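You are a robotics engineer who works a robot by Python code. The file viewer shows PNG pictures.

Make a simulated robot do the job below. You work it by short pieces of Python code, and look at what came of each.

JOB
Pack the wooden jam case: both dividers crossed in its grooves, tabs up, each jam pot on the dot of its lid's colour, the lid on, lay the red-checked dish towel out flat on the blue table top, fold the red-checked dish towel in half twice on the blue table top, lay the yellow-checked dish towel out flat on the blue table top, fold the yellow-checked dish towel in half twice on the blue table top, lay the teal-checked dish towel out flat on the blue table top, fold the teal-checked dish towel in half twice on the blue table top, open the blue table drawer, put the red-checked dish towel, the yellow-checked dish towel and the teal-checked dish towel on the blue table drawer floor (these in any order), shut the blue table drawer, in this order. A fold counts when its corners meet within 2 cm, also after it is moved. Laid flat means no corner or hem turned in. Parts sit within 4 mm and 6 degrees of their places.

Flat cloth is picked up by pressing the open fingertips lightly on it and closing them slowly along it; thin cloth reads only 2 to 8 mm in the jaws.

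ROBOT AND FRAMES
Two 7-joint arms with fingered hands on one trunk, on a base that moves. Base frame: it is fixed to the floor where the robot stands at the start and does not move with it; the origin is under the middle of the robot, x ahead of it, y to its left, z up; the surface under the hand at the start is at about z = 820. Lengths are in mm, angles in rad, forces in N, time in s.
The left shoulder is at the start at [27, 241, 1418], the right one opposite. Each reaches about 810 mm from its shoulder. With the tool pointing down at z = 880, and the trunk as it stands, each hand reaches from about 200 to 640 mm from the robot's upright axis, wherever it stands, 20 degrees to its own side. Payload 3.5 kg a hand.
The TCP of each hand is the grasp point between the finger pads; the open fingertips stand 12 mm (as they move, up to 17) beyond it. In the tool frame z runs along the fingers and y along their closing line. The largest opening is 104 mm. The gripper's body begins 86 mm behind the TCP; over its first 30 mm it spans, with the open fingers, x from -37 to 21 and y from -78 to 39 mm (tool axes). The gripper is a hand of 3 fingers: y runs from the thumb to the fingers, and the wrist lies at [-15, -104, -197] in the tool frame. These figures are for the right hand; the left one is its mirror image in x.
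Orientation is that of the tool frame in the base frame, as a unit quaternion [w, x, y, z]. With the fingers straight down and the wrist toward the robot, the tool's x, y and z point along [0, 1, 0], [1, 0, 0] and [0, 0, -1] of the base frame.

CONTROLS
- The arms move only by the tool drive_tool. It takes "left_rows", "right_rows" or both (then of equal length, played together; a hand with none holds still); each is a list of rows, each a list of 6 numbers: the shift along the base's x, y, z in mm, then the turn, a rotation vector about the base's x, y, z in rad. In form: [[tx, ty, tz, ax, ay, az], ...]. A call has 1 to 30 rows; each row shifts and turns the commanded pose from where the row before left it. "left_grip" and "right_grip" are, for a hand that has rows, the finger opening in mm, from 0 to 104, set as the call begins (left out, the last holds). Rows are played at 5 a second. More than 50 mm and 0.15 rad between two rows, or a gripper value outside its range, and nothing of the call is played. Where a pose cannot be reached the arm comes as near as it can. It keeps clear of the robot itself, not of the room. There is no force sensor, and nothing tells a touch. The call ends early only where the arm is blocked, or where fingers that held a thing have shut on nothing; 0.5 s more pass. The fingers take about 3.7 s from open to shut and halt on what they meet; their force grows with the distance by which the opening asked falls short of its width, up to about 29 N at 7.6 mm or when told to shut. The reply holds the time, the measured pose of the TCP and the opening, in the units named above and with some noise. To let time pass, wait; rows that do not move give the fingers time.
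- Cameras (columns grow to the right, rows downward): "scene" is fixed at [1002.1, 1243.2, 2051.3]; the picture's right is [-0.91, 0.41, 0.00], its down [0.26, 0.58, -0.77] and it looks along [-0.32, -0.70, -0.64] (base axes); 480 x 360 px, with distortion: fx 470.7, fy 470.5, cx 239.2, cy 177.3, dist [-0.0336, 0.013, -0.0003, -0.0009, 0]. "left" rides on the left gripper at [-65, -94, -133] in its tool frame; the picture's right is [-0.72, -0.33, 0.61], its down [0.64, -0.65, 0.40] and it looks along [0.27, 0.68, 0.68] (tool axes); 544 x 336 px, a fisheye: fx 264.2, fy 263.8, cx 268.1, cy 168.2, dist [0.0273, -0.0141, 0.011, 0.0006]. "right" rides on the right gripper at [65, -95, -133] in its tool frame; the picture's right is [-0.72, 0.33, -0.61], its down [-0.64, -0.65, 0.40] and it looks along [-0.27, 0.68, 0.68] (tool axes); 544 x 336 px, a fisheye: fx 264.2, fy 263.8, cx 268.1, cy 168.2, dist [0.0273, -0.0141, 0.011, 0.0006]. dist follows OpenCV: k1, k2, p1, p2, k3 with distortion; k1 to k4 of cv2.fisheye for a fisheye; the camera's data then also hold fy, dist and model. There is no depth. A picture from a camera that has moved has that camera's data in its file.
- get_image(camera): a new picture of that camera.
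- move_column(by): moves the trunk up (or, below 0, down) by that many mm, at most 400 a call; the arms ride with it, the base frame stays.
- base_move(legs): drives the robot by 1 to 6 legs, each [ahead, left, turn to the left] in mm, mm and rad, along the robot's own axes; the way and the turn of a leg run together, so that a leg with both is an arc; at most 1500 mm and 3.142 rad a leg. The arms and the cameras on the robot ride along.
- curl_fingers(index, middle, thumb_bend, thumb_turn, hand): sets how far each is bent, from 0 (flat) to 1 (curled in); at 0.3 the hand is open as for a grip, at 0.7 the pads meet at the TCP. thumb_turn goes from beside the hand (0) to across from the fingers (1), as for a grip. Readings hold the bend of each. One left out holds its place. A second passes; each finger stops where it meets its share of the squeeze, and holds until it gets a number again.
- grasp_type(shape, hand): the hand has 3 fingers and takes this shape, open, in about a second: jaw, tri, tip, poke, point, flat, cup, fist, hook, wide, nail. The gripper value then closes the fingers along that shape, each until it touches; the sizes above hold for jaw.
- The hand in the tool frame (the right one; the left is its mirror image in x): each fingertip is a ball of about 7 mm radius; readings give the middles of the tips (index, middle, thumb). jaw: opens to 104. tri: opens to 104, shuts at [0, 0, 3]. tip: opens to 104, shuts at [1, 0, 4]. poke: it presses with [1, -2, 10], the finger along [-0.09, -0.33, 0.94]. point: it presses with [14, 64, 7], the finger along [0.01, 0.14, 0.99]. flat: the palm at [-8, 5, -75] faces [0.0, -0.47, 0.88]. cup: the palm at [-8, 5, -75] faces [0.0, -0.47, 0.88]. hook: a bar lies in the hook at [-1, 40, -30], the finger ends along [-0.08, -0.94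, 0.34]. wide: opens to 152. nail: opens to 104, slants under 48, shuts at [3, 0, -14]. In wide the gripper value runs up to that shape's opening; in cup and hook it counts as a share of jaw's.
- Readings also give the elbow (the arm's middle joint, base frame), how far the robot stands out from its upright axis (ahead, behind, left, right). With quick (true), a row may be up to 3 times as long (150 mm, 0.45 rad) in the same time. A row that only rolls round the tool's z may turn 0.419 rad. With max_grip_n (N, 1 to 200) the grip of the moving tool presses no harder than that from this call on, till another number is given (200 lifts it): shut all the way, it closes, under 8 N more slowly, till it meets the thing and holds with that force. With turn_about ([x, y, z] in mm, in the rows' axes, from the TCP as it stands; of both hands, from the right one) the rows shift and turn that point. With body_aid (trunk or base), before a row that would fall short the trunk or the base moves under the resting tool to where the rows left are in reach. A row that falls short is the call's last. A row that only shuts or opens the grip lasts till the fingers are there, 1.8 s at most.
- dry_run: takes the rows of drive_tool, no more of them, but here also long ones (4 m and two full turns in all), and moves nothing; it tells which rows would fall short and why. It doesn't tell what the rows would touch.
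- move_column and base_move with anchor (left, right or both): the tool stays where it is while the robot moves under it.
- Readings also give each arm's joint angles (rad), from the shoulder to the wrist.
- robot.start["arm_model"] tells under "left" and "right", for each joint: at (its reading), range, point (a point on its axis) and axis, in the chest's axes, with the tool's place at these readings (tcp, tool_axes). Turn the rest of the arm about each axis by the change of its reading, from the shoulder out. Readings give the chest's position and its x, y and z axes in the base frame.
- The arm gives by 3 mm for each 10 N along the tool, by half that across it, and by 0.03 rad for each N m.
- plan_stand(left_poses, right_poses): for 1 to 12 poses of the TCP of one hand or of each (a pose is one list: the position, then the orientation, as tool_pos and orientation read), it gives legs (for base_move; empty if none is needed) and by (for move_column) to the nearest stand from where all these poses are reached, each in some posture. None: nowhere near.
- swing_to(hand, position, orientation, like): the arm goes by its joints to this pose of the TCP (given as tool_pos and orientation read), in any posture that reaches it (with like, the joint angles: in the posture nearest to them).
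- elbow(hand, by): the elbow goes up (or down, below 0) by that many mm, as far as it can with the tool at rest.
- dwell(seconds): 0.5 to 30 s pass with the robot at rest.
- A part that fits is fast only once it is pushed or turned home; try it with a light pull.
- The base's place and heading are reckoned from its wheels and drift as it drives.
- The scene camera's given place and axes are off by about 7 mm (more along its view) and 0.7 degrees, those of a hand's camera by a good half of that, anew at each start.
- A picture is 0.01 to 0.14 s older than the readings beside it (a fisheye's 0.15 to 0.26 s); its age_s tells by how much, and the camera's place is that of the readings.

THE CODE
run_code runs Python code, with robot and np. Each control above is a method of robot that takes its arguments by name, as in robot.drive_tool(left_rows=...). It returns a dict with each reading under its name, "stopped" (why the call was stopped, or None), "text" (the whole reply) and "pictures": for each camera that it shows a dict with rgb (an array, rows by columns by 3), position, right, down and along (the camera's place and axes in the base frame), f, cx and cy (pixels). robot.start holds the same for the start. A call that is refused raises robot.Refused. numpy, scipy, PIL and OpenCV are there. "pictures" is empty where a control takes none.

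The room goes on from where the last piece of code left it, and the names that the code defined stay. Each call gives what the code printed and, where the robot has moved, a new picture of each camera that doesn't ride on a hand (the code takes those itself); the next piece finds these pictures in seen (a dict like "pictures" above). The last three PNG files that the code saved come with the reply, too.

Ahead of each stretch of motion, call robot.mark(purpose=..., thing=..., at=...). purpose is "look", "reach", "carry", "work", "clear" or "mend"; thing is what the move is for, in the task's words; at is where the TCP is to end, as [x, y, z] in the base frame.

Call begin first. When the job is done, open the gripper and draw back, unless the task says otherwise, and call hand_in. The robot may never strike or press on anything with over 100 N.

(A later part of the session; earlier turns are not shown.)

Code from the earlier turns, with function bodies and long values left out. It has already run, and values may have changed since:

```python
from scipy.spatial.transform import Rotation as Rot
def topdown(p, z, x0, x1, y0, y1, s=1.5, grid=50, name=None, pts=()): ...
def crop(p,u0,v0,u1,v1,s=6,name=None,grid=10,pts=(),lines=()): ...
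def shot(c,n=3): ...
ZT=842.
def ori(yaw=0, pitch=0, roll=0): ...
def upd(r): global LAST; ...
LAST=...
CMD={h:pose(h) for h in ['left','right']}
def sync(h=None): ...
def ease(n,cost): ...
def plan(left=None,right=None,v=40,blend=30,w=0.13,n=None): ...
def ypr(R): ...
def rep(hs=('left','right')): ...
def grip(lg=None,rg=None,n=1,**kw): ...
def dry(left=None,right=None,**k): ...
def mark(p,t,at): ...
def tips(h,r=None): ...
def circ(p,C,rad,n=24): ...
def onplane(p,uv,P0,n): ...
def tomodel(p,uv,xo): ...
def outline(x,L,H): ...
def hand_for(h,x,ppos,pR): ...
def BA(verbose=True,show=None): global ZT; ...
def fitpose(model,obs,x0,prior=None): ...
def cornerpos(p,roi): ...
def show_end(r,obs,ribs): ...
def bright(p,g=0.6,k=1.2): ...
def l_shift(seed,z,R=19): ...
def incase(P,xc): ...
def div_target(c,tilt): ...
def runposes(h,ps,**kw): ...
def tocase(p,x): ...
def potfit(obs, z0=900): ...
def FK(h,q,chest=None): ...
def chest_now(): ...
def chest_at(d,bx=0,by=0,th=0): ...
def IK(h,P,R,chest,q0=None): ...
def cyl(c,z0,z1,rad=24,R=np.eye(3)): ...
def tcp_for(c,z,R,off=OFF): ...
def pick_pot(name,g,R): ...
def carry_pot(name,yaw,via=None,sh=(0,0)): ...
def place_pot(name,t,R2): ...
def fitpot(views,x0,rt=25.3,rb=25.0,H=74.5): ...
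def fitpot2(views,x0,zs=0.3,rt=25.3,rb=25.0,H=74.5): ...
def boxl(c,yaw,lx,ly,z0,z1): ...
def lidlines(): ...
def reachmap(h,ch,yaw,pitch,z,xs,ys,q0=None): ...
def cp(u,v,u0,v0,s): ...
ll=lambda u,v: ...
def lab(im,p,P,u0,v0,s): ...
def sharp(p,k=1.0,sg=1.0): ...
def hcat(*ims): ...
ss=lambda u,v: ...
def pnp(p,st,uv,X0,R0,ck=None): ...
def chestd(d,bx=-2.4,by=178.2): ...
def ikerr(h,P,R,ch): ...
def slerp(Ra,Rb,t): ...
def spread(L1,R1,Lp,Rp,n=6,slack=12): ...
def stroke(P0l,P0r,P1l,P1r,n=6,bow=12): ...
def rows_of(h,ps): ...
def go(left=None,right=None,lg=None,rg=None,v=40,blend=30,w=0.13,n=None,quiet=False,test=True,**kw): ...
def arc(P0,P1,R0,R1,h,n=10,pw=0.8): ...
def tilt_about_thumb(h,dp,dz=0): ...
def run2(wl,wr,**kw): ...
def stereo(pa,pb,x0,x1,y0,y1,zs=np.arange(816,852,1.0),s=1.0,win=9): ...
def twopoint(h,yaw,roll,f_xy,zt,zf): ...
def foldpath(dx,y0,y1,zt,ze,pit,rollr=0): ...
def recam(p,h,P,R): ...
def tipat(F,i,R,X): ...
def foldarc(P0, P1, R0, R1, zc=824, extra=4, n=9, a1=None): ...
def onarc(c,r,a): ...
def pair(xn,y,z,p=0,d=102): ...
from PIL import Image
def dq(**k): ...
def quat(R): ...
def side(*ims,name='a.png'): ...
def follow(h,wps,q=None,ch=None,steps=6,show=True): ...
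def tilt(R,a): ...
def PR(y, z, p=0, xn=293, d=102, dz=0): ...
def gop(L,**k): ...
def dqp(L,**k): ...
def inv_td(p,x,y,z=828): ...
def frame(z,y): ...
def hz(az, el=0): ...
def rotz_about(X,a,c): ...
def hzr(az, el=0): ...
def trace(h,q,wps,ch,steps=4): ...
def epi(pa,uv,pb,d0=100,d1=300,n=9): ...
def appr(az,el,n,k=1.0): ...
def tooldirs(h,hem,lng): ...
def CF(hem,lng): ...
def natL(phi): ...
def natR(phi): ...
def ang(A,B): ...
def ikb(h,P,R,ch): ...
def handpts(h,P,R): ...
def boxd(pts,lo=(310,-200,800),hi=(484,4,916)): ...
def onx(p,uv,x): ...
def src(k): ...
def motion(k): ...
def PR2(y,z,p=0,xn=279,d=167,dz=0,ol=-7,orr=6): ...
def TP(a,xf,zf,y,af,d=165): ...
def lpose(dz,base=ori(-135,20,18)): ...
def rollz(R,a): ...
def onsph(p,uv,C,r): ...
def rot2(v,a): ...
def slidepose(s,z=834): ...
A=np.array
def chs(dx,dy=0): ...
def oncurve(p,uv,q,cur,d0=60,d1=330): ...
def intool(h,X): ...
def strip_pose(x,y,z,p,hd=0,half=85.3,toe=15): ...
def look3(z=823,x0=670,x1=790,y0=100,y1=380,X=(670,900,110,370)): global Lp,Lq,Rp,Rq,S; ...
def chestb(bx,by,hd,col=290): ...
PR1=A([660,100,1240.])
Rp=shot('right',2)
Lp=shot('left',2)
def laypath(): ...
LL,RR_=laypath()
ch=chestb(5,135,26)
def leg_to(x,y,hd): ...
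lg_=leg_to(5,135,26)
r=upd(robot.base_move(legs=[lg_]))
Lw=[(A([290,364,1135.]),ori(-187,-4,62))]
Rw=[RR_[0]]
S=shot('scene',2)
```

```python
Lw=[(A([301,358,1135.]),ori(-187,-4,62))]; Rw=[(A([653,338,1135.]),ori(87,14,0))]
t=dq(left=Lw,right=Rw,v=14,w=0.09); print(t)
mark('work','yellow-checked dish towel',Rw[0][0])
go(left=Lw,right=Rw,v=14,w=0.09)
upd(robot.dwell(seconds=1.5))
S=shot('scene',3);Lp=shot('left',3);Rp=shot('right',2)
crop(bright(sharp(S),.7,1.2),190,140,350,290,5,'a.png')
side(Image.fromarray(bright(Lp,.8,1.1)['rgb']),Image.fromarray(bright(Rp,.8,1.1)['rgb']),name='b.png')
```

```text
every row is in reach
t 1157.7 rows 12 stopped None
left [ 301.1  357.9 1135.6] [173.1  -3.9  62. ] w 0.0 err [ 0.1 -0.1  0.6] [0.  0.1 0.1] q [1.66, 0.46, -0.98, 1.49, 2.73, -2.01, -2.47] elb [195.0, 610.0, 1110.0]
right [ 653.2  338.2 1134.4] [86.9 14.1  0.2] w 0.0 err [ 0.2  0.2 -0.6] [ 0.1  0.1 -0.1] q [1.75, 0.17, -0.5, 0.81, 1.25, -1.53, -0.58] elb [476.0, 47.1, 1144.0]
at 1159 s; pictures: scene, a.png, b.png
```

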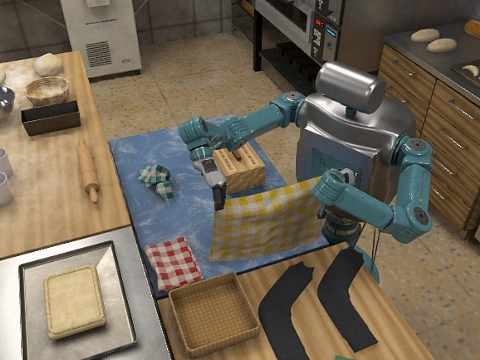

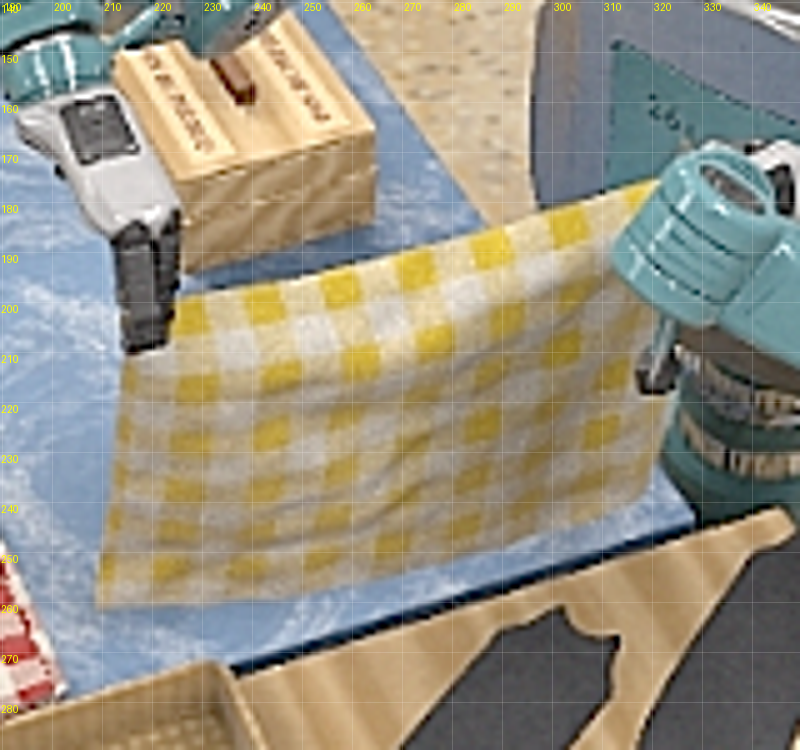

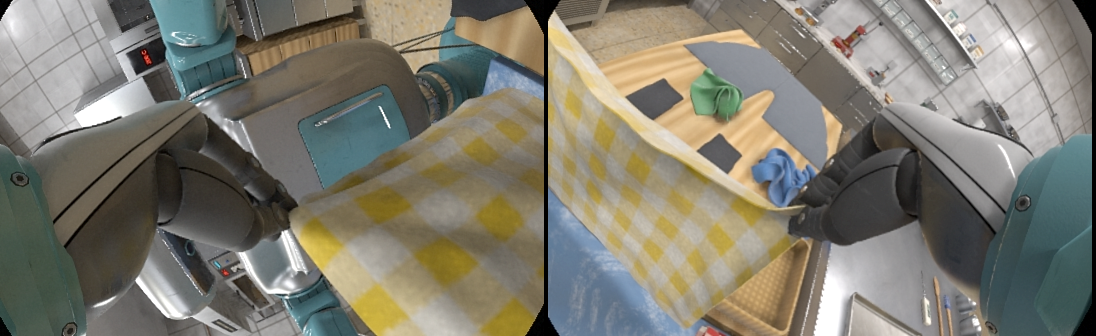

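```python
Lw=[((302,358,1106),ori(-187,-4,62)),((299,296,1082),ori(-187,-5,58)),((294,186,965),ori(-178,-10,48)),((290,102,882),ori(-165,-16,36))]
Rw=[((652,338,1106),ori(87,14,0)),((649,277,1082),ori(87,16,2)),((644,168,965),ori(87,22,5)),((640,84,884),ori(87,28,5))]
t=dq(left=Lw,right=Rw,v=16); print(t)
mark('work','yellow-checked dish towel',Rw[-1][0])
go(left=Lw,right=Rw,v=16,blend=12)
S=shot('scene',5);Lp=shot('left',3);Rp=shot('right',2)
topdown(S,820,210,720,0,400,2,name='a.png')
side(Image.fromarray(bright(Lp,.8,1.1)['rgb']),Image.fromarray(bright(Rp,.8,1.1)['rgb']),name='b.png')
```

```text
every row is in reach
t 1163.3 rows 25 stopped stopped in row 18 (right hand): the arm was blocked; the commanded pose is now the measured one
left [293.4 193.  972.4] [-178.8   -9.9   48.3] w 0.0 err [ 3.4 91.  90.4] [-12.8   4.4 -16.5] q [1.5, 0.26, -1.26, 1.88, 2.18, -1.44, -2.29] elb [227.0, 560.0, 1053.0]
right [645.  175.6 973.9] [87.1 21.8  4.3] w 0.0 err [ 5.  91.6 89.9] [-6.2 -0.3 -0.2] q [1.05, 0.58, -0.2, 1.4, 1.5, -1.52, -0.73] elb [448.0, -101.0, 978.0]
['stopped in row 18 (right hand): the arm was blocked; the commanded pose is now the measured one']
Traceback (most recent call last):
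  File "code556", line 5, in <module>
    go(left=Lw,right=Rw,v=16,blend=12)
    ~~^^^^^^^^^^^^^^^^^^^^^^^^^^^^^^^^
  File "code155", line 22, in go
    raise RuntimeError('move ended early')
RuntimeError: move ended early
at 1163 s; pictures: scene
```

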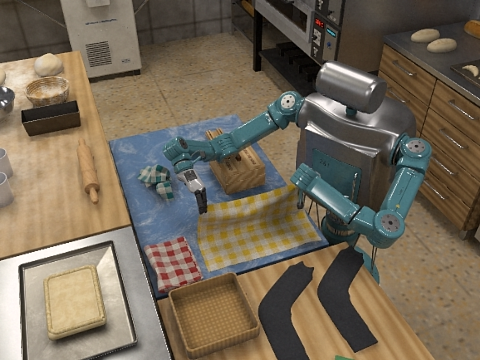

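```python
print(LAST['text'][:1500])
mark('mend','wooden jam case',[645,176,974])
r=upd(robot.elbow(hand='right',by=140)); sync(); rep()
S=shot('scene',10)
im1=Image.fromarray(S['rgb']).crop((195,120,280,205)).resize((765,765),Image.BICUBIC)
im0=Image.fromarray(seen['scene']['rgb']).crop((195,120,280,205)).resize((765,765),Image.BICUBIC)
side(im0,im1,name='a.png')
topdown(S,820,210,720,0,400,2,name='b.png')
```

```text
t: 1163.3
left_tool_pos: [293.4, 193.0, 972.4]
left_orientation: [-0.229, -0.625, 0.661, -0.346]
left_gripper_width: 0.0
left_shape: jaw
left_bend: [0.68, 0.73, 0.7, 1.0]
left_fingertips: [[-6.0, 5.2, 4.7], [10.8, -3.2, 0.5], [0.5, 0.7, 0.3]]
left_joint angles: [1.499, 0.264, -1.262, 1.885, 2.178, -1.438, -2.293]
left_elbow: [227.0, 560.0, 1053.0]
right_tool_pos: [645.0, 175.6, 973.9]
right_orientation: [-0.032, 0.018, 0.981, 0.19]
right_gripper_width: 0.0
right_shape: jaw
right_bend: [0.7, 0.71, 0.7, 1.0]
right_fingertips: [[4.3, 0.6, 3.7], [-11.3, 1.7, 3.1], [-2.9, -8.3, 4.9]]
right_joint angles: [1.054, 0.576, -0.199, 1.4, 1.503, -1.524, -0.73]
right_elbow: [448.0, -101.0, 978.0]
left joints allow a turn about the tool's z of: [1.396, -2.443]
right joints allow a turn about the tool's z of: [3.84, -1.047]
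trunk travel left (down, up): [-223.0, 532.0]
robot x, y, heading: [4.3, 135.1, 0.436]
stands out: [630.0, 240.0, 350.0, 470.0]
chest position: [69.2, 164.8, 1128.5]
chest axes: [[0.8894, 0.4122, -0.1978], [-0.4206, 0.9072, -0.0006], [0.1792, 0.0838, 0.9802]]
stopped in row 18 (right hand): the arm was blocked; the commanded pose is now the measured one
left [293.6 192.4 972.6] [-178.9   -9.8   48.3] w 0.0 err [0. 0. 0.] [0. 0. 0.] q [1.5, 0.26, -1.26, 1.88, 2.18, -1.44, -2.29] elb [228.0, 560.0, 1053.0]
right [645.2 175.3 973.7] [87.  21.8  4.4] w 0.0 err [0. 0. 0.] [0. 0. 0.] q [1.73, 1.0, -1.53, 1.4, 2.4, -0.9, -0.99] elb [459.0, -183.0, 1117.0]
at 1166 s; pictures: scene, a.png, b.png
```

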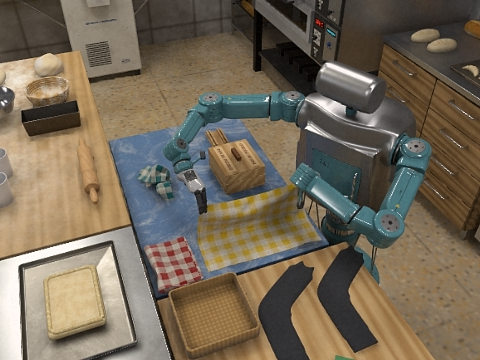

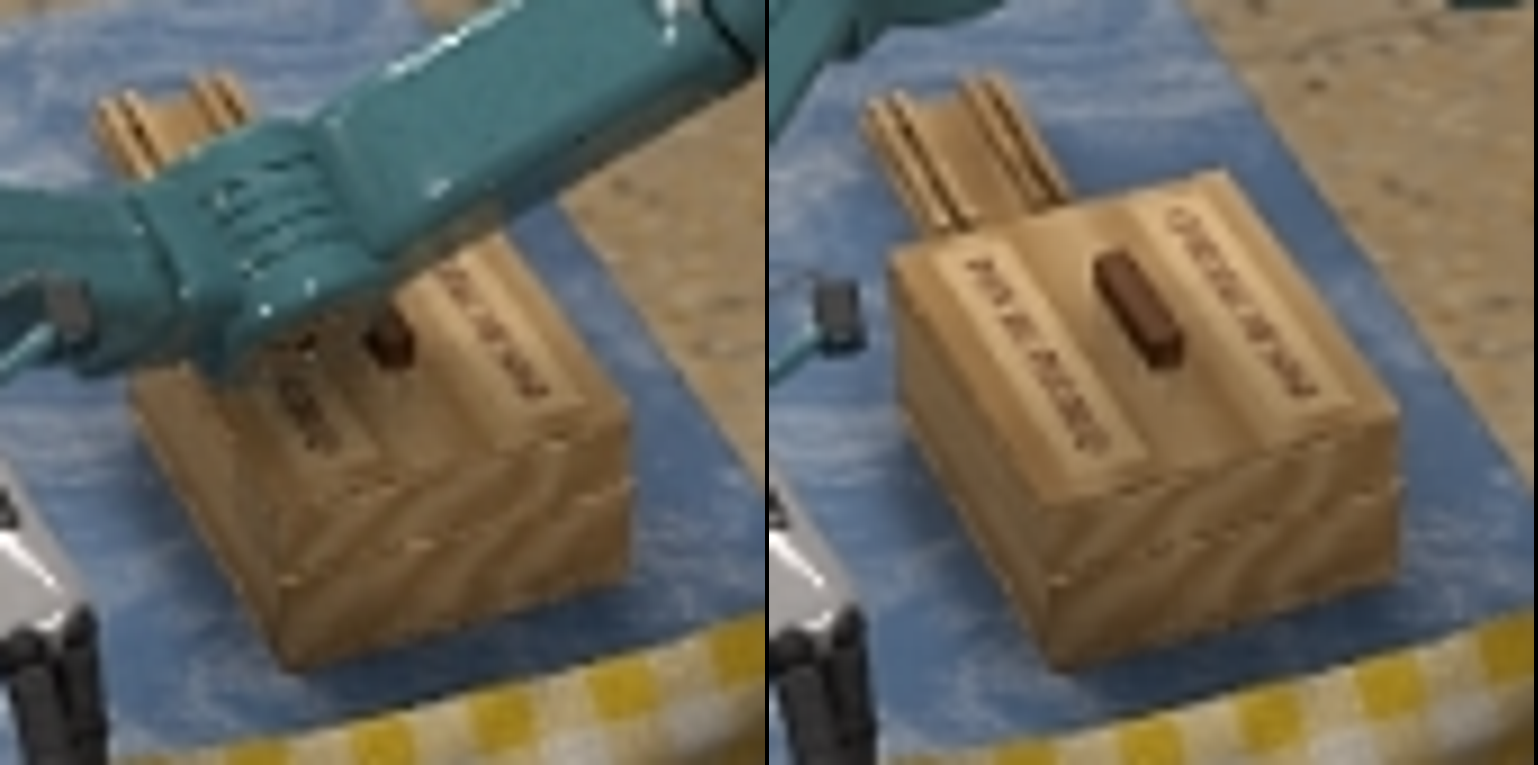

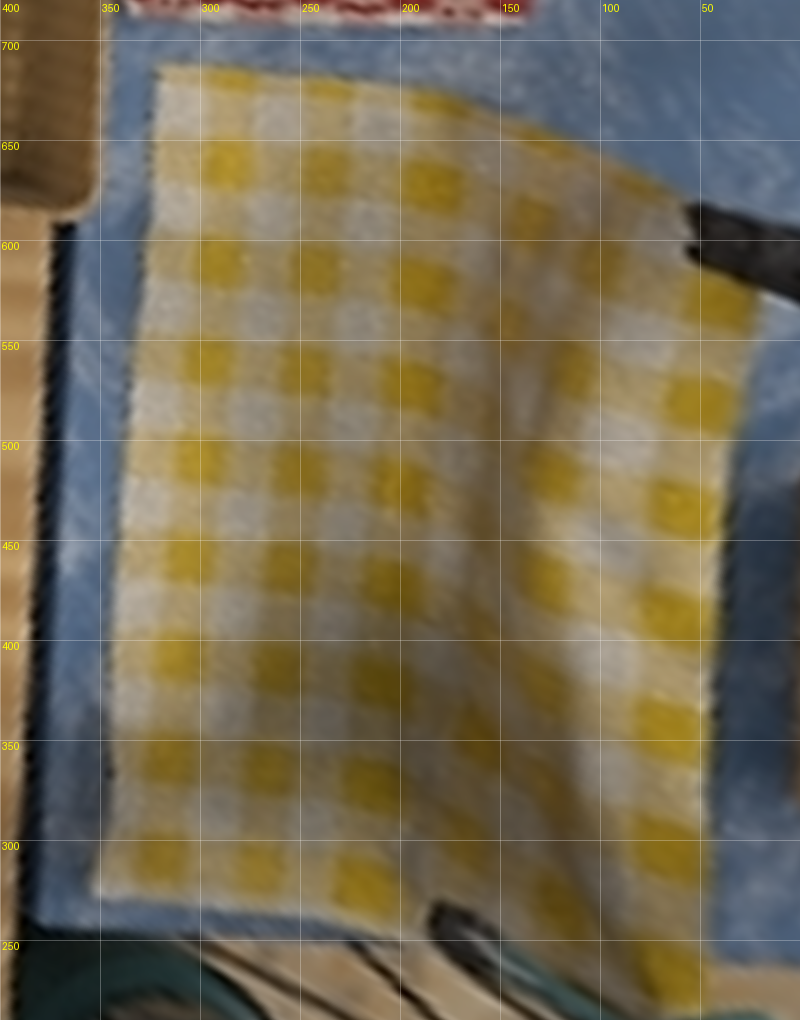

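```python
Lw=[((292,107,882),ori(-167,-16,36))]
Rw=[((644,76,884),ori(86,28,5))]
print(dq(left=Lw,right=Rw,v=16)); follow('left',Lw); follow('right',Rw+[((643,33,838),ori(86,30,5))])
mark('work','yellow-checked dish towel',[643,33,838])
go(left=Lw,right=Rw,v=16)
S=shot('scene',5);Lp=shot('left',3);Rp=shot('right',2)
topdown(S,820,210,720,-20,400,2,name='a.png',pts=[])
side(Image.fromarray(bright(Lp,.8,1.1)['rgb']),Image.fromarray(bright(Rp,.8,1.1)['rgb']),name='b.png')
```

```text
every row is in reach
   [292. 107. 882.] [ 1.51  0.02 -1.54  1.92  1.73 -1.14 -1.82] 0.0 [ 261.  492. 1048.]
   [644.  76. 884.] [ 1.39  1.18 -1.43  1.32  2.69 -0.96 -1.48] 0.0 [ 422. -233. 1076.]
   [643.  33. 838.] [ 1.25  1.18 -1.41  1.17  2.82 -1.06 -1.71] 0.0 [ 414. -237. 1058.]
t 1168.0 rows 10 stopped None
left [292.1 106.7 882.4] [-166.9  -15.9   36.1] w 0.0 err [ 0.1 -0.3  0.4] [-0.1  0.1  0.1] q [1.52, 0.02, -1.55, 1.92, 1.74, -1.12, -1.82] elb [261.0, 493.0, 1052.0]
right [643.5  76.1 883.7] [86.2 27.8  5.2] w 0.0 err [-0.5  0.1 -0.3] [-0.2  0.2  0.3] q [1.25, 1.16, -1.23, 1.32, 2.57, -0.99, -1.41] elb [419.0, -232.0, 1062.0]
at 1168 s; pictures: scene, a.png, b.png
```

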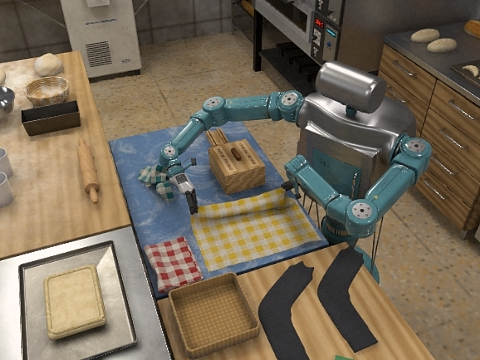

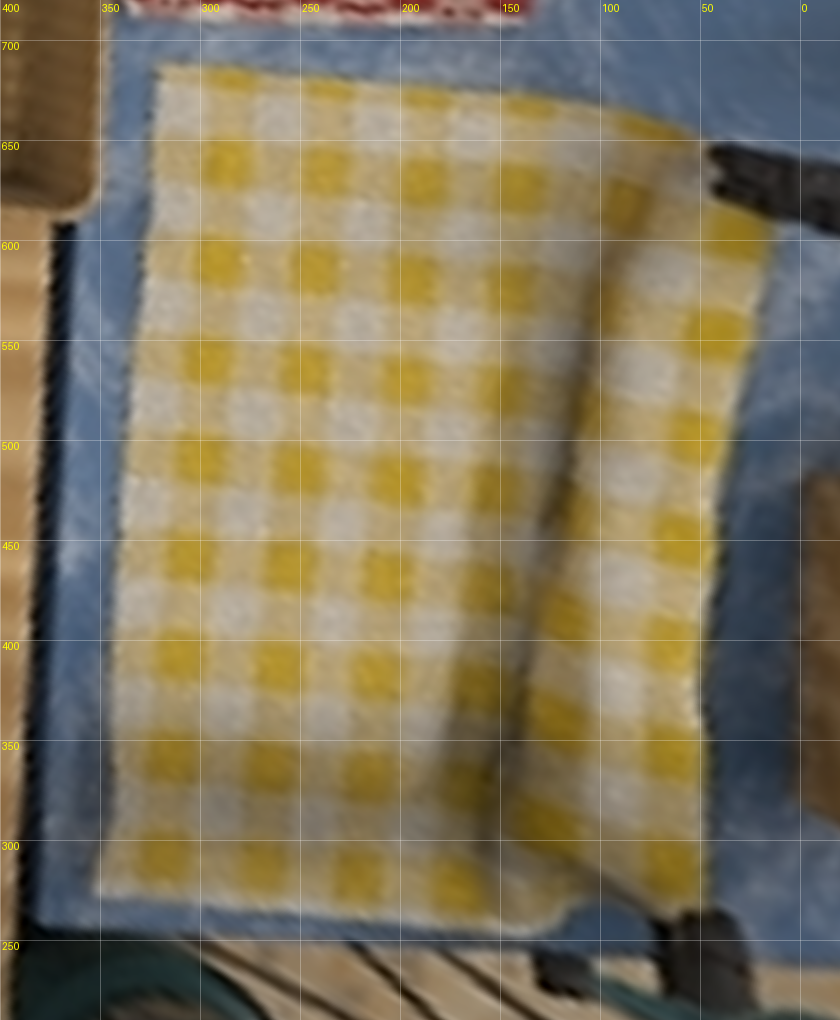

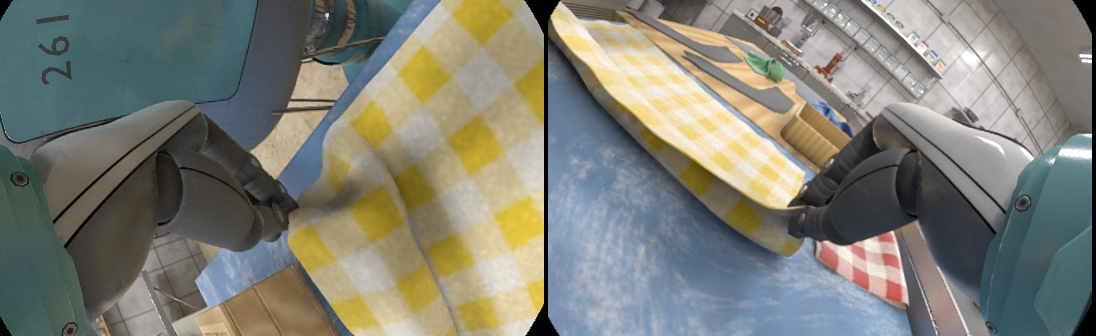

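```python
Lw=[((288,78,852),ori(-170,-8,28)),((292,65,836),ori(-172,-4,22))]
Rw=[((644,44,854),ori(86,30,5)),((645,30,838),ori(86,30,5))]
print(dq(left=Lw,right=Rw,v=12)); follow('left',Lw); print(boxd(handpts('left',*Lw[-1])))
go(left=Lw,right=Rw,v=12,blend=8)
S=shot('scene',5);Lp=shot('left',3);Rp=shot('right',2)
topdown(S,820,210,720,-20,400,2,name='a.png',pts=[])
side(Image.fromarray(bright(Lp,.8,1.1)['rgb']),Image.fromarray(bright(Rp,.8,1.1)['rgb']),name='b.png')
```

```text
every row is in reach
   [288.  78. 852.] [ 1.48 -0.16 -1.6   1.66  1.85 -1.23 -1.86] 0.0 [ 273.  438. 1041.]
   [292.  65. 836.] [ 1.47 -0.29 -1.62  1.45  1.92 -1.34 -1.91] 0.0 [ 276.  399. 1040.]
47.61836850528898
t 1170.0 rows 7 stopped None
left [291.6  64.8 836.1] [-171.6   -3.7   22.1] w 0.0 err [-0.4 -0.2  0.1] [-0.1  0.2  0.4] q [1.47, -0.29, -1.62, 1.45, 1.92, -1.33, -1.9] elb [277.0, 400.0, 1039.0]
right [645.3  30.1 837.3] [86.2 29.8  5.1] w 0.0 err [ 0.3  0.1 -0.7] [-0.2  0.1  0.2] q [0.98, 1.13, -0.97, 1.14, 2.58, -1.14, -1.58] elb [406.0, -234.0, 1029.0]
at 1170 s; pictures: scene, a.png, b.png
```

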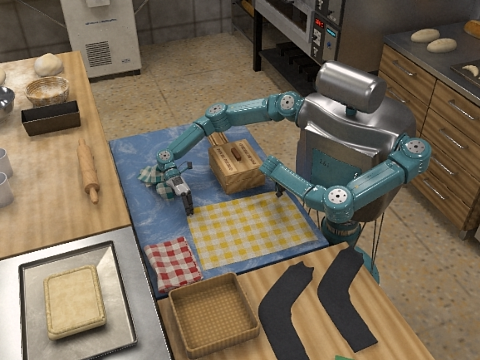

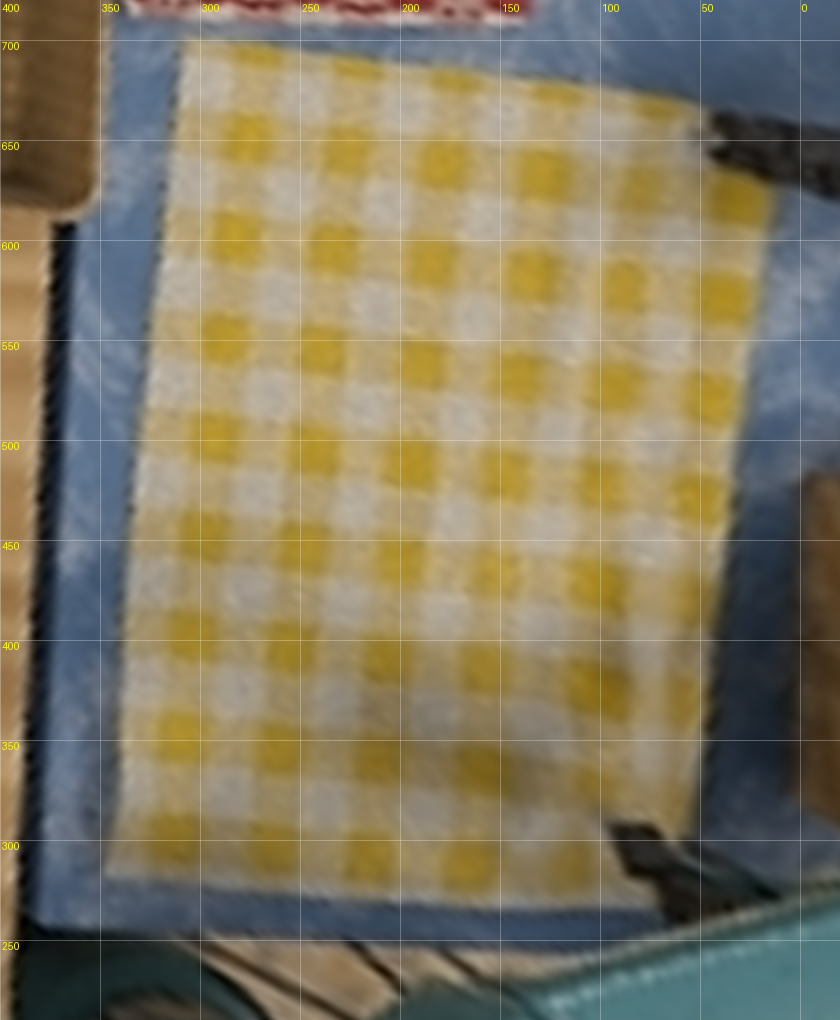

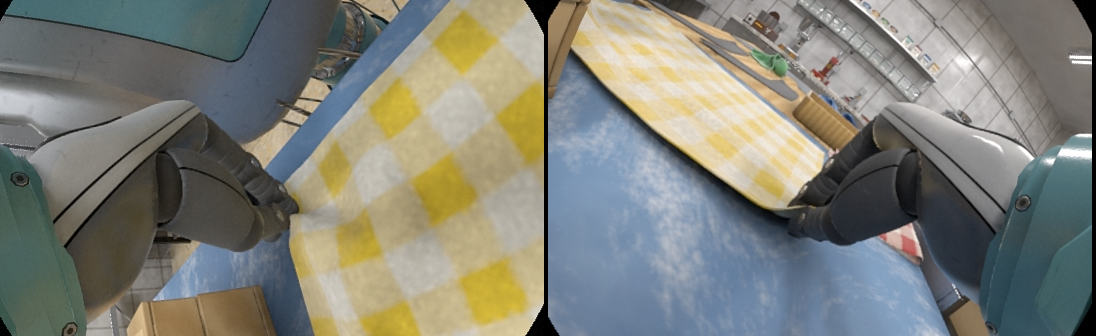

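```python
mark('clear','yellow-checked dish towel',[630,10,930])
PL,RL_=CMD['left'];PR,RR2=CMD['right']
go(left=[(PL+A([0,0,2]),RL_)],right=[(PR+A([0,0,4]),RR2)],lg=36,rg=22,n=6,quiet=True)
Lw=[(PL+A([0,8,35]),RL_),(A([310,130,930.]),ori(-130,0,20))]
Rw=[(PR+A([0,-22,22]),RR2),(A([630,0,930.]),ori(70,22,5))]
print(dq(left=Lw,right=Rw,v=16))
go(left=Lw,right=Rw,v=16,blend=10)
S=shot('scene',6);Lp=shot('left',3);Rp=shot('right',3)
topdown(S,820,210,720,-20,400,2,name='a.png',pts=[])
side(Image.fromarray(bright(Lp,.8,1.1)['rgb']),Image.fromarray(bright(Rp,.8,1.1)['rgb']),name='b.png')
```

```text
every row is in reach
t 1175.3 rows 10 stopped None
left [310.3 129.4 929.8] [-129.6    0.2   19.9] w 35.9 err [ 0.3 -0.6 -0.2] [-0.1  0.2  0.4] q [1.66, 0.08, -1.49, 1.92, 1.83, -1.02, -1.05] elb [262.0, 512.0, 1094.0]
right [629.9   0.1 929.2] [70.  21.8  5.3] w 22.5 err [-0.1  0.1 -0.8] [-0.1  0.3  0.1] q [0.96, 1.49, -0.87, 1.65, 2.41, -0.81, -1.06] elb [356.0, -297.0, 1103.0]
at 1175 s; pictures: scene, a.png, b.png
```

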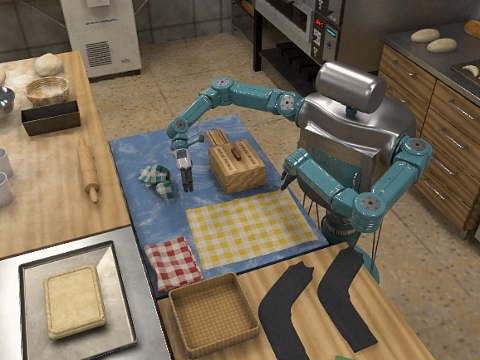

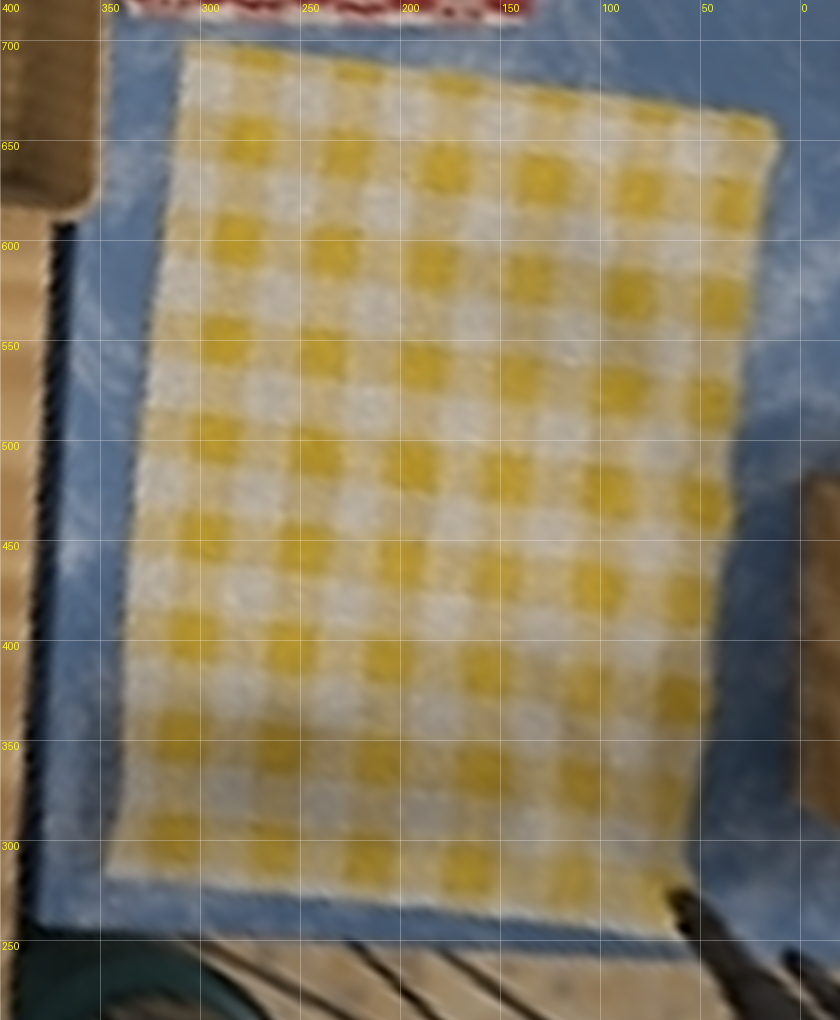

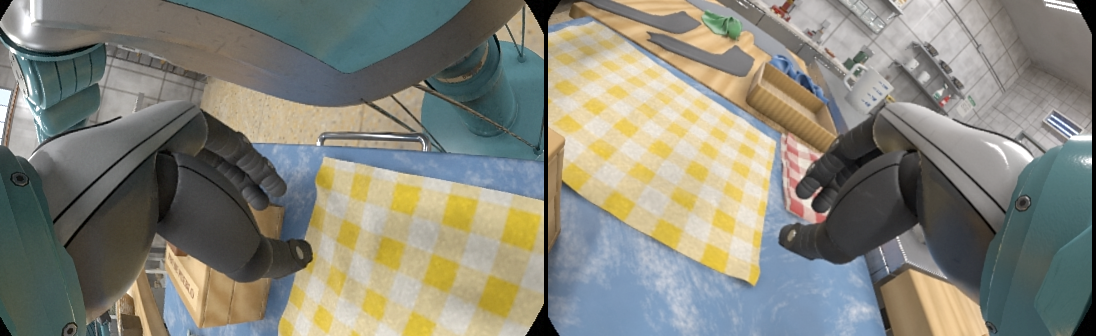

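```python
mark('reach','yellow-checked dish towel',[335,105,830])
Lw=[(A([365,240,950.]),ori(-70,10,5))]
Rw=[(A([610,100,1020.]),ori(45,15,5))]
print(dq(left=Lw,right=Rw,v=30))
go(left=Lw,right=Rw,v=30,lg=20,rg=20)
lg_=leg_to(-305,195,0); print(lg_)
r=upd(robot.base_move(legs=[lg_])); print(r['stopped'],r['robot x, y, heading']); sync(); rep()
S=shot('scene',4)
crop(S,230,100,400,270,5,'a.png',pts=list(tips('left'))+list(tips('right')))
```

```text
every row is in reach
t 1177.7 rows 10 stopped None
left [365.  240.2 949.6] [-69.7  10.    5.1] w 20.6 err [ 0.   0.2 -0.4] [ 0.  -0.1  0.3] q [1.73, 0.5, -1.52, 2.14, 1.47, -0.79, -0.01] elb [188.0, 617.0, 1115.0]
right [ 610.5  100.2 1019.6] [45.  15.1  5. ] w 20.8 err [ 0.5  0.2 -0.4] [ 0.1 -0.  -0. ] q [1.28, 1.3, -0.82, 2.08, 1.32, -1.0, 0.45] elb [397.0, -263.0, 1096.0]
[-291.30468136954283, 126.47389493104616, -0.436]
None [-303.5, 195.8, 0.009]
left [ 67.5 141.6 949.9] [-94.3   9.9   5.2] w 20.6 err [0. 0. 0.] [0. 0. 0.] q [1.73, 0.5, -1.52, 2.14, 1.48, -0.79, -0.01] elb [62.0, 558.0, 1115.0]
right [ 233.2  -87.5 1019.9] [20.7 15.1  5.1] w 20.8 err [0. 0. 0.] [0. 0. 0.] q [1.28, 1.3, -0.82, 2.08, 1.32, -1.0, 0.44] elb [-111.0, -330.0, 1096.0]
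at 1180 s; pictures: scene, a.png
```

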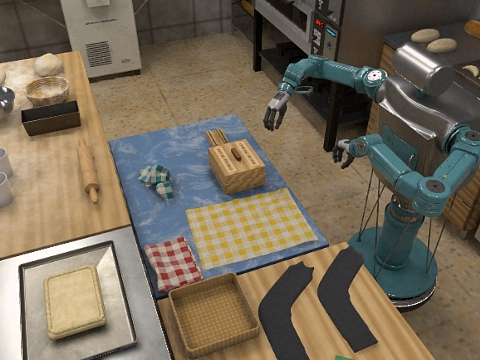

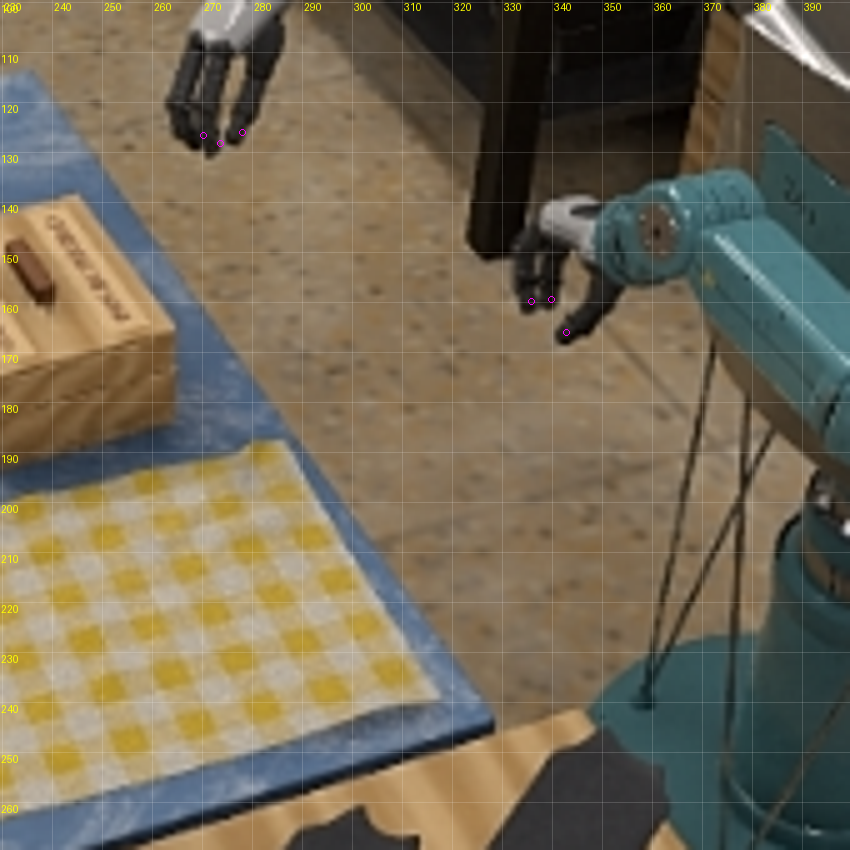

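```python
import inspect
print(rep() if False else '')
S=shot('scene',4)
topdown(S,ZT+2,150,900,-450,450,1.6,name='a.png')
print(CMD)
```

```text

{'left': (array([ 67.5, 141.6, 949.9]), array([[ 0.99, -0.07,  0.08],
       [-0.06, -0.98, -0.18],
       [ 0.09,  0.17, -0.98]])), 'right': (array([ 233.2,  -87.5, 1019.9]), array([[-0.37,  0.9 ,  0.21],
       [ 0.92,  0.34,  0.18],
       [ 0.09,  0.26, -0.96]]))}
at 1180 s; pictures: a.png
```

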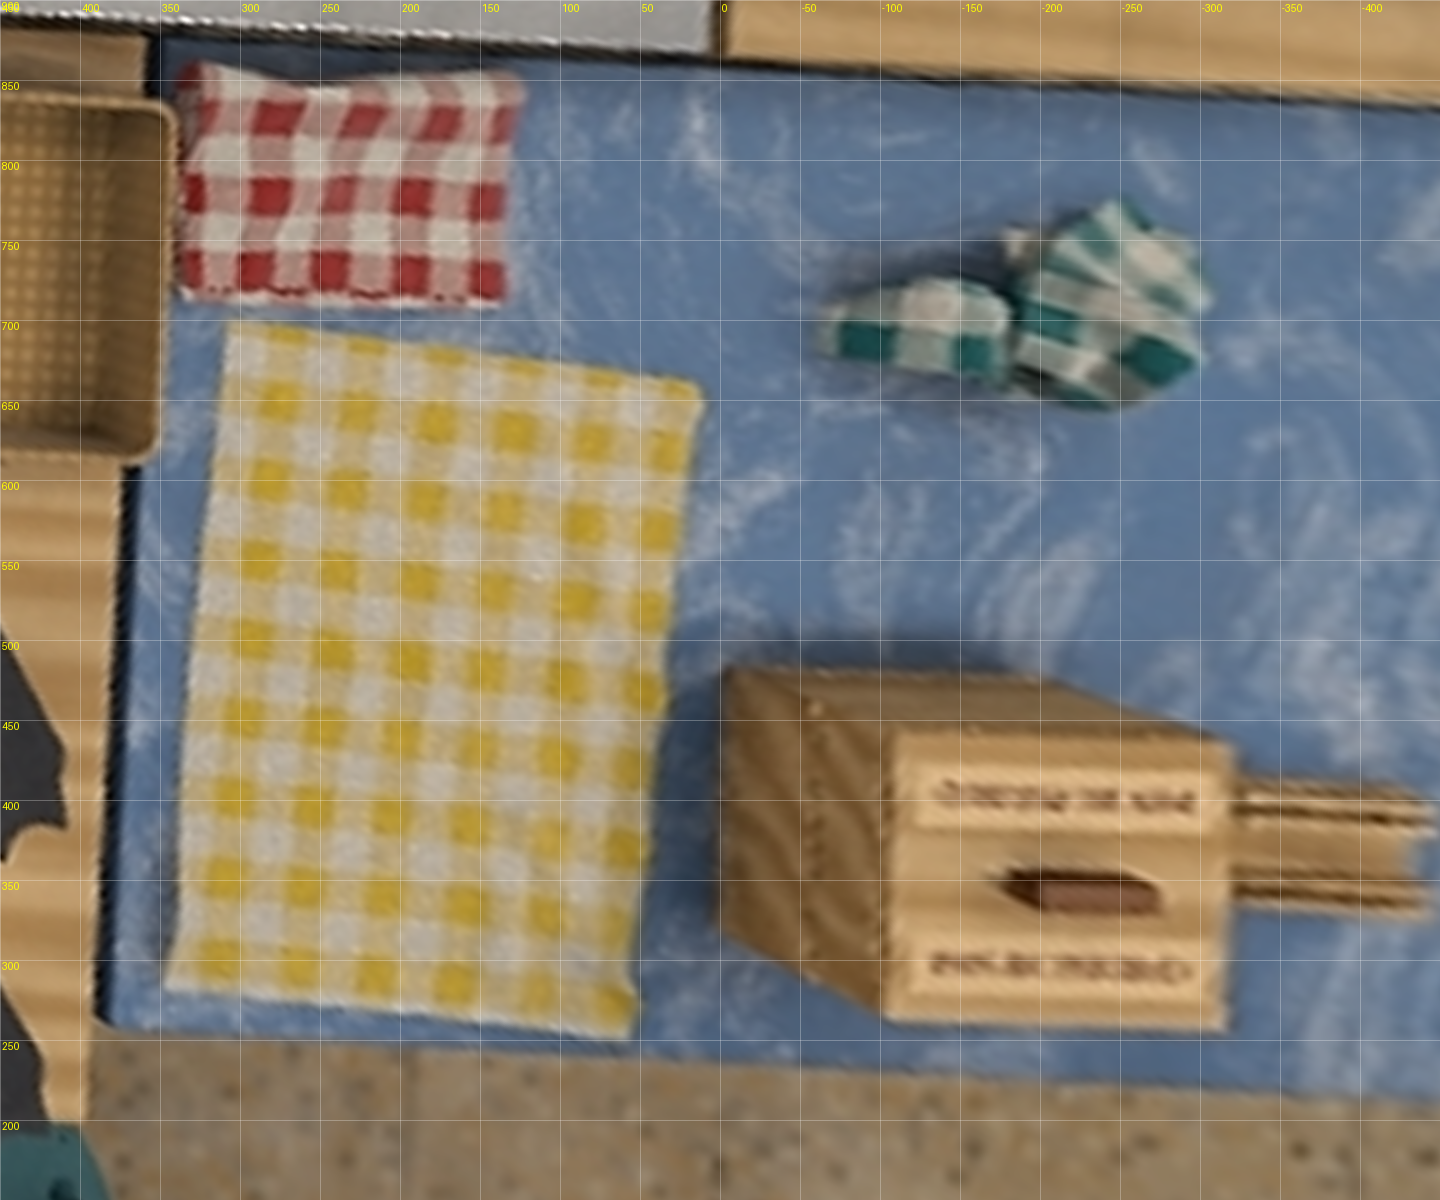

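```python
A=np.array
RL0=ori(-15,0,0); RR0=ori(10,0,0)
Lw=[(A([230,245,915.]),ori(-45,5,2)),(A([342,300,862.]),RL0),(A([342,300,838.]),RL0)]
Rw=[(A([270,45,965.]),ori(14,6,2)),(A([320,105,868.]),RR0),(A([320,105,838.]),RR0)]
print(dq(left=Lw,right=Rw,v=35))
follow('left',Lw);follow('right',Rw)
rows,end=plan(Lw,Rw,35,20,0.13,None)
def clear(rows):
    st={h:list(CMD[h]) for h in rows}; c=[];d=[]
    for i in range(len(rows['right'])):
        for h in rows:
            r_=np.array(rows[h][i]); st[h][0]=st[h][0]+r_[:3]; st[h][1]=Rot.from_rotvec(r_[3:]).as_matrix()@st[h][1]
        c.append(round(boxd(handpts('right',*st['right']))))
        if 'left' in rows: d.append(round(np.linalg.norm(handpts('left',*st['left'])[:,None]-handpts('right',*st['right'])[None],axis=2).min()))
    return c,d
print(clear(rows))
print(LAST['right_elbow'],LAST['left_elbow'])
```

```text
every row is in reach
   [230. 245. 915.] [ 1.69  0.64 -1.55  1.92  1.07 -0.96  0.62] 0.0 [  41.  594. 1105.]
   [342. 300. 862.] [ 1.62  0.48 -1.56  1.44  0.98 -1.02  0.84] 0.0 [  61.  551. 1084.]
   [342. 300. 838.] [ 1.58  0.47 -1.58  1.41  0.94 -0.98  0.86] 0.0 [  60.  549. 1072.]
   [270.  45. 965.] [ 1.41  0.75 -1.04  1.97  0.89 -1.4   0.84] 0.0 [  17. -232. 1057.]
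   [320. 105. 868.] [ 1.37  0.45 -1.19  1.57  0.72 -1.33  0.87] 0.0 [  54. -150. 1024.]
   [320. 105. 838.] [ 1.32  0.44 -1.21  1.54  0.67 -1.27  0.88] 0.0 [  49. -149. 1011.]
([116, 107, 97, 87, 77, 67, 61, 52, 54, 64, 69, 72, 72], [188, 178, 164, 154, 147, 145, 148, 139, 119, 92, 69, 63, 63])
[-111.0, -330.0, 1096.0] [62.0, 558.0, 1115.0]
at 1180 s; pictures: scene
```

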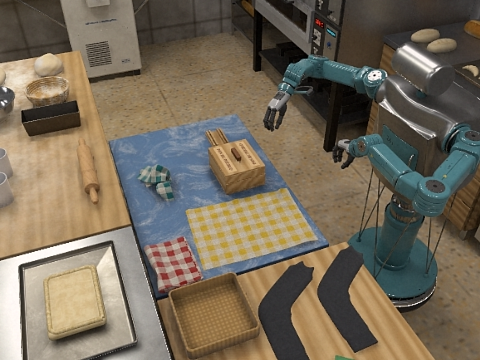

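```python
mark('reach','yellow-checked dish towel',[320,105,830])
go(left=Lw,right=Rw,v=35,blend=20,quiet=True)
go(left=[(A([342,300,829.3]),RL0)],right=[(A([320,105,829.3]),RR0)],v=6)
print(tips('left').round(1),tips('right').round(1))
Lp=shot('left');Rp=shot('right')
side(Image.fromarray(Lp['rgb']),Image.fromarray(Rp['rgb']),name='b.png')
side(topdown(Lp,820,200,480,20,400,2,pts=tips('left')),topdown(Rp,820,200,480,20,400,2,pts=tips('right')),name='a.png')
```

```text
t 1184.1 rows 3 stopped None
left [341.9 299.6 832.5] [-15.    0.1  -0.1] w 20.8 err [-0.1 -0.4  3.2] [-0.1 -0.1  0. ] q [1.57, 0.47, -1.58, 1.4, 0.93, -0.97, 0.86] elb [60.0, 547.0, 1069.0]
right [319.9 105.3 832. ] [ 9.8  0.2 -0. ] w 21.0 err [-0.1  0.3  2.7] [ 0.  -0.2 -0.2] q [1.3, 0.43, -1.2, 1.53, 0.65, -1.26, 0.87] elb [46.9, -146.0, 1005.0]
[[356.2 290.  828.8]
 [361.9 305.8 828. ]
 [324.2 304.2 829.2]] [[335.4 114.2 827.6]
 [338.2  97.  828.4]
 [302.4 102.7 828.9]]
at 1184 s; pictures: scene, b.png, a.png
```

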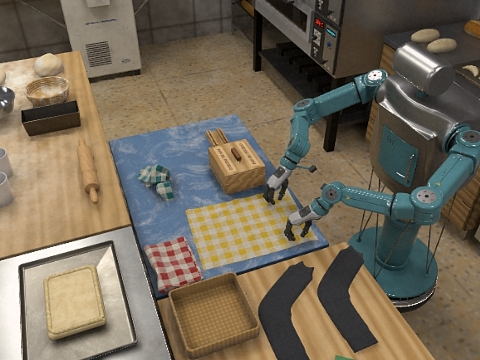

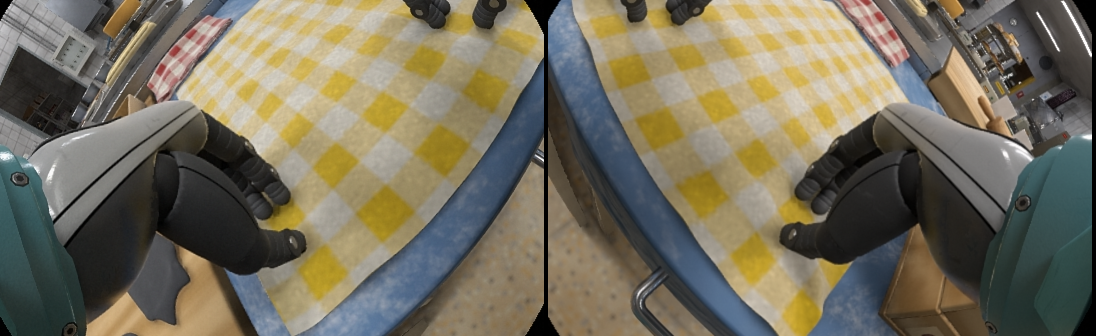

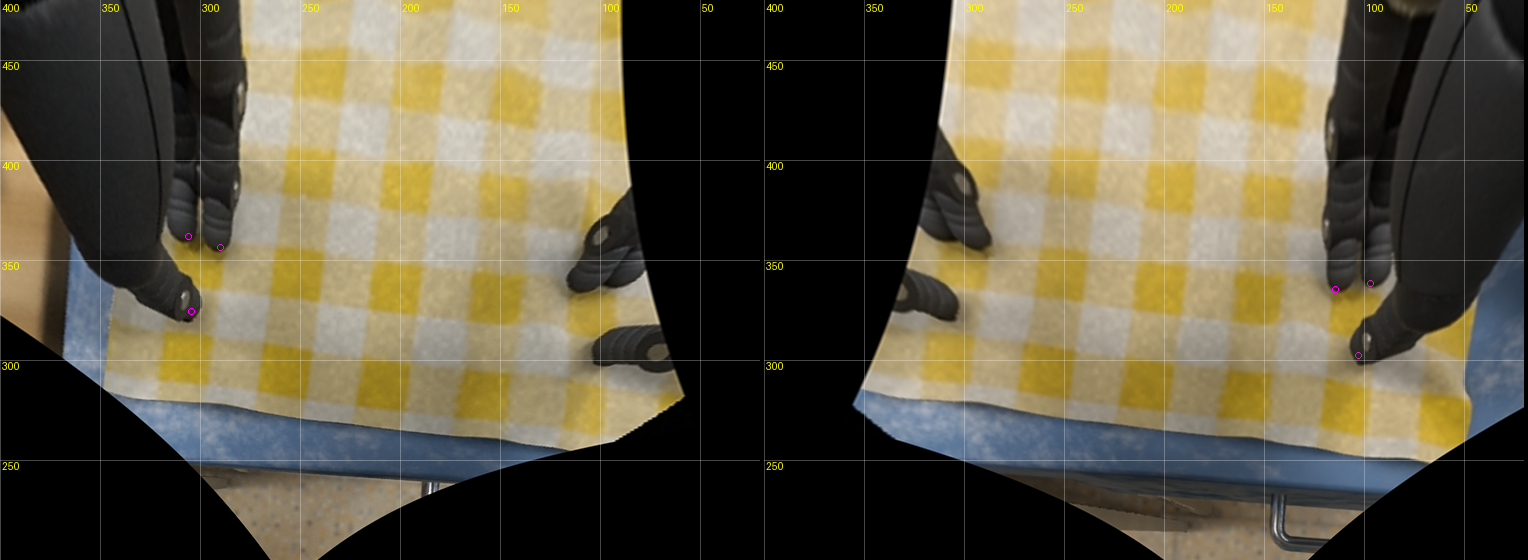

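```python
mark('work','yellow-checked dish towel',[276,105,829.5])
go(left=[(A([287.8,301,829.5]),ori(-12,0,0))],right=[(A([276,104.7,829.5]),ori(13,0,0))],v=8)
Lp=shot('left');Rp=shot('right');S=shot('scene',4)
side(Image.fromarray(Lp['rgb']),Image.fromarray(Rp['rgb']),name='b.png')
side(topdown(Lp,820,180,480,20,400,2,pts=tips('left')),topdown(Rp,820,180,480,20,400,2,pts=tips('right')),name='a.png')
topdown(S,820,180,730,-40,400,1.8,name='c.png')
```

```text
t 1186.4 rows 9 stopped None
left [289.5 300.8 832.5] [-11.9   0.4  -0. ] w 20.4 err [ 1.7 -0.2  3. ] [-0.1 -0.4  0.1] q [1.56, 0.57, -1.6, 1.69, 0.8, -1.1, 1.1] elb [47.0, 575.0, 1066.9]
right [276.2 106.2 831.9] [12.9  0.   0.3] w 22.3 err [0.2 1.5 2.4] [ 0.3  0.  -0.1] q [1.26, 0.52, -1.22, 1.74, 0.65, -1.31, 0.93] elb [34.0, -171.0, 1000.0]
at 1188 s; pictures: scene, b.png, a.png, c.png
```

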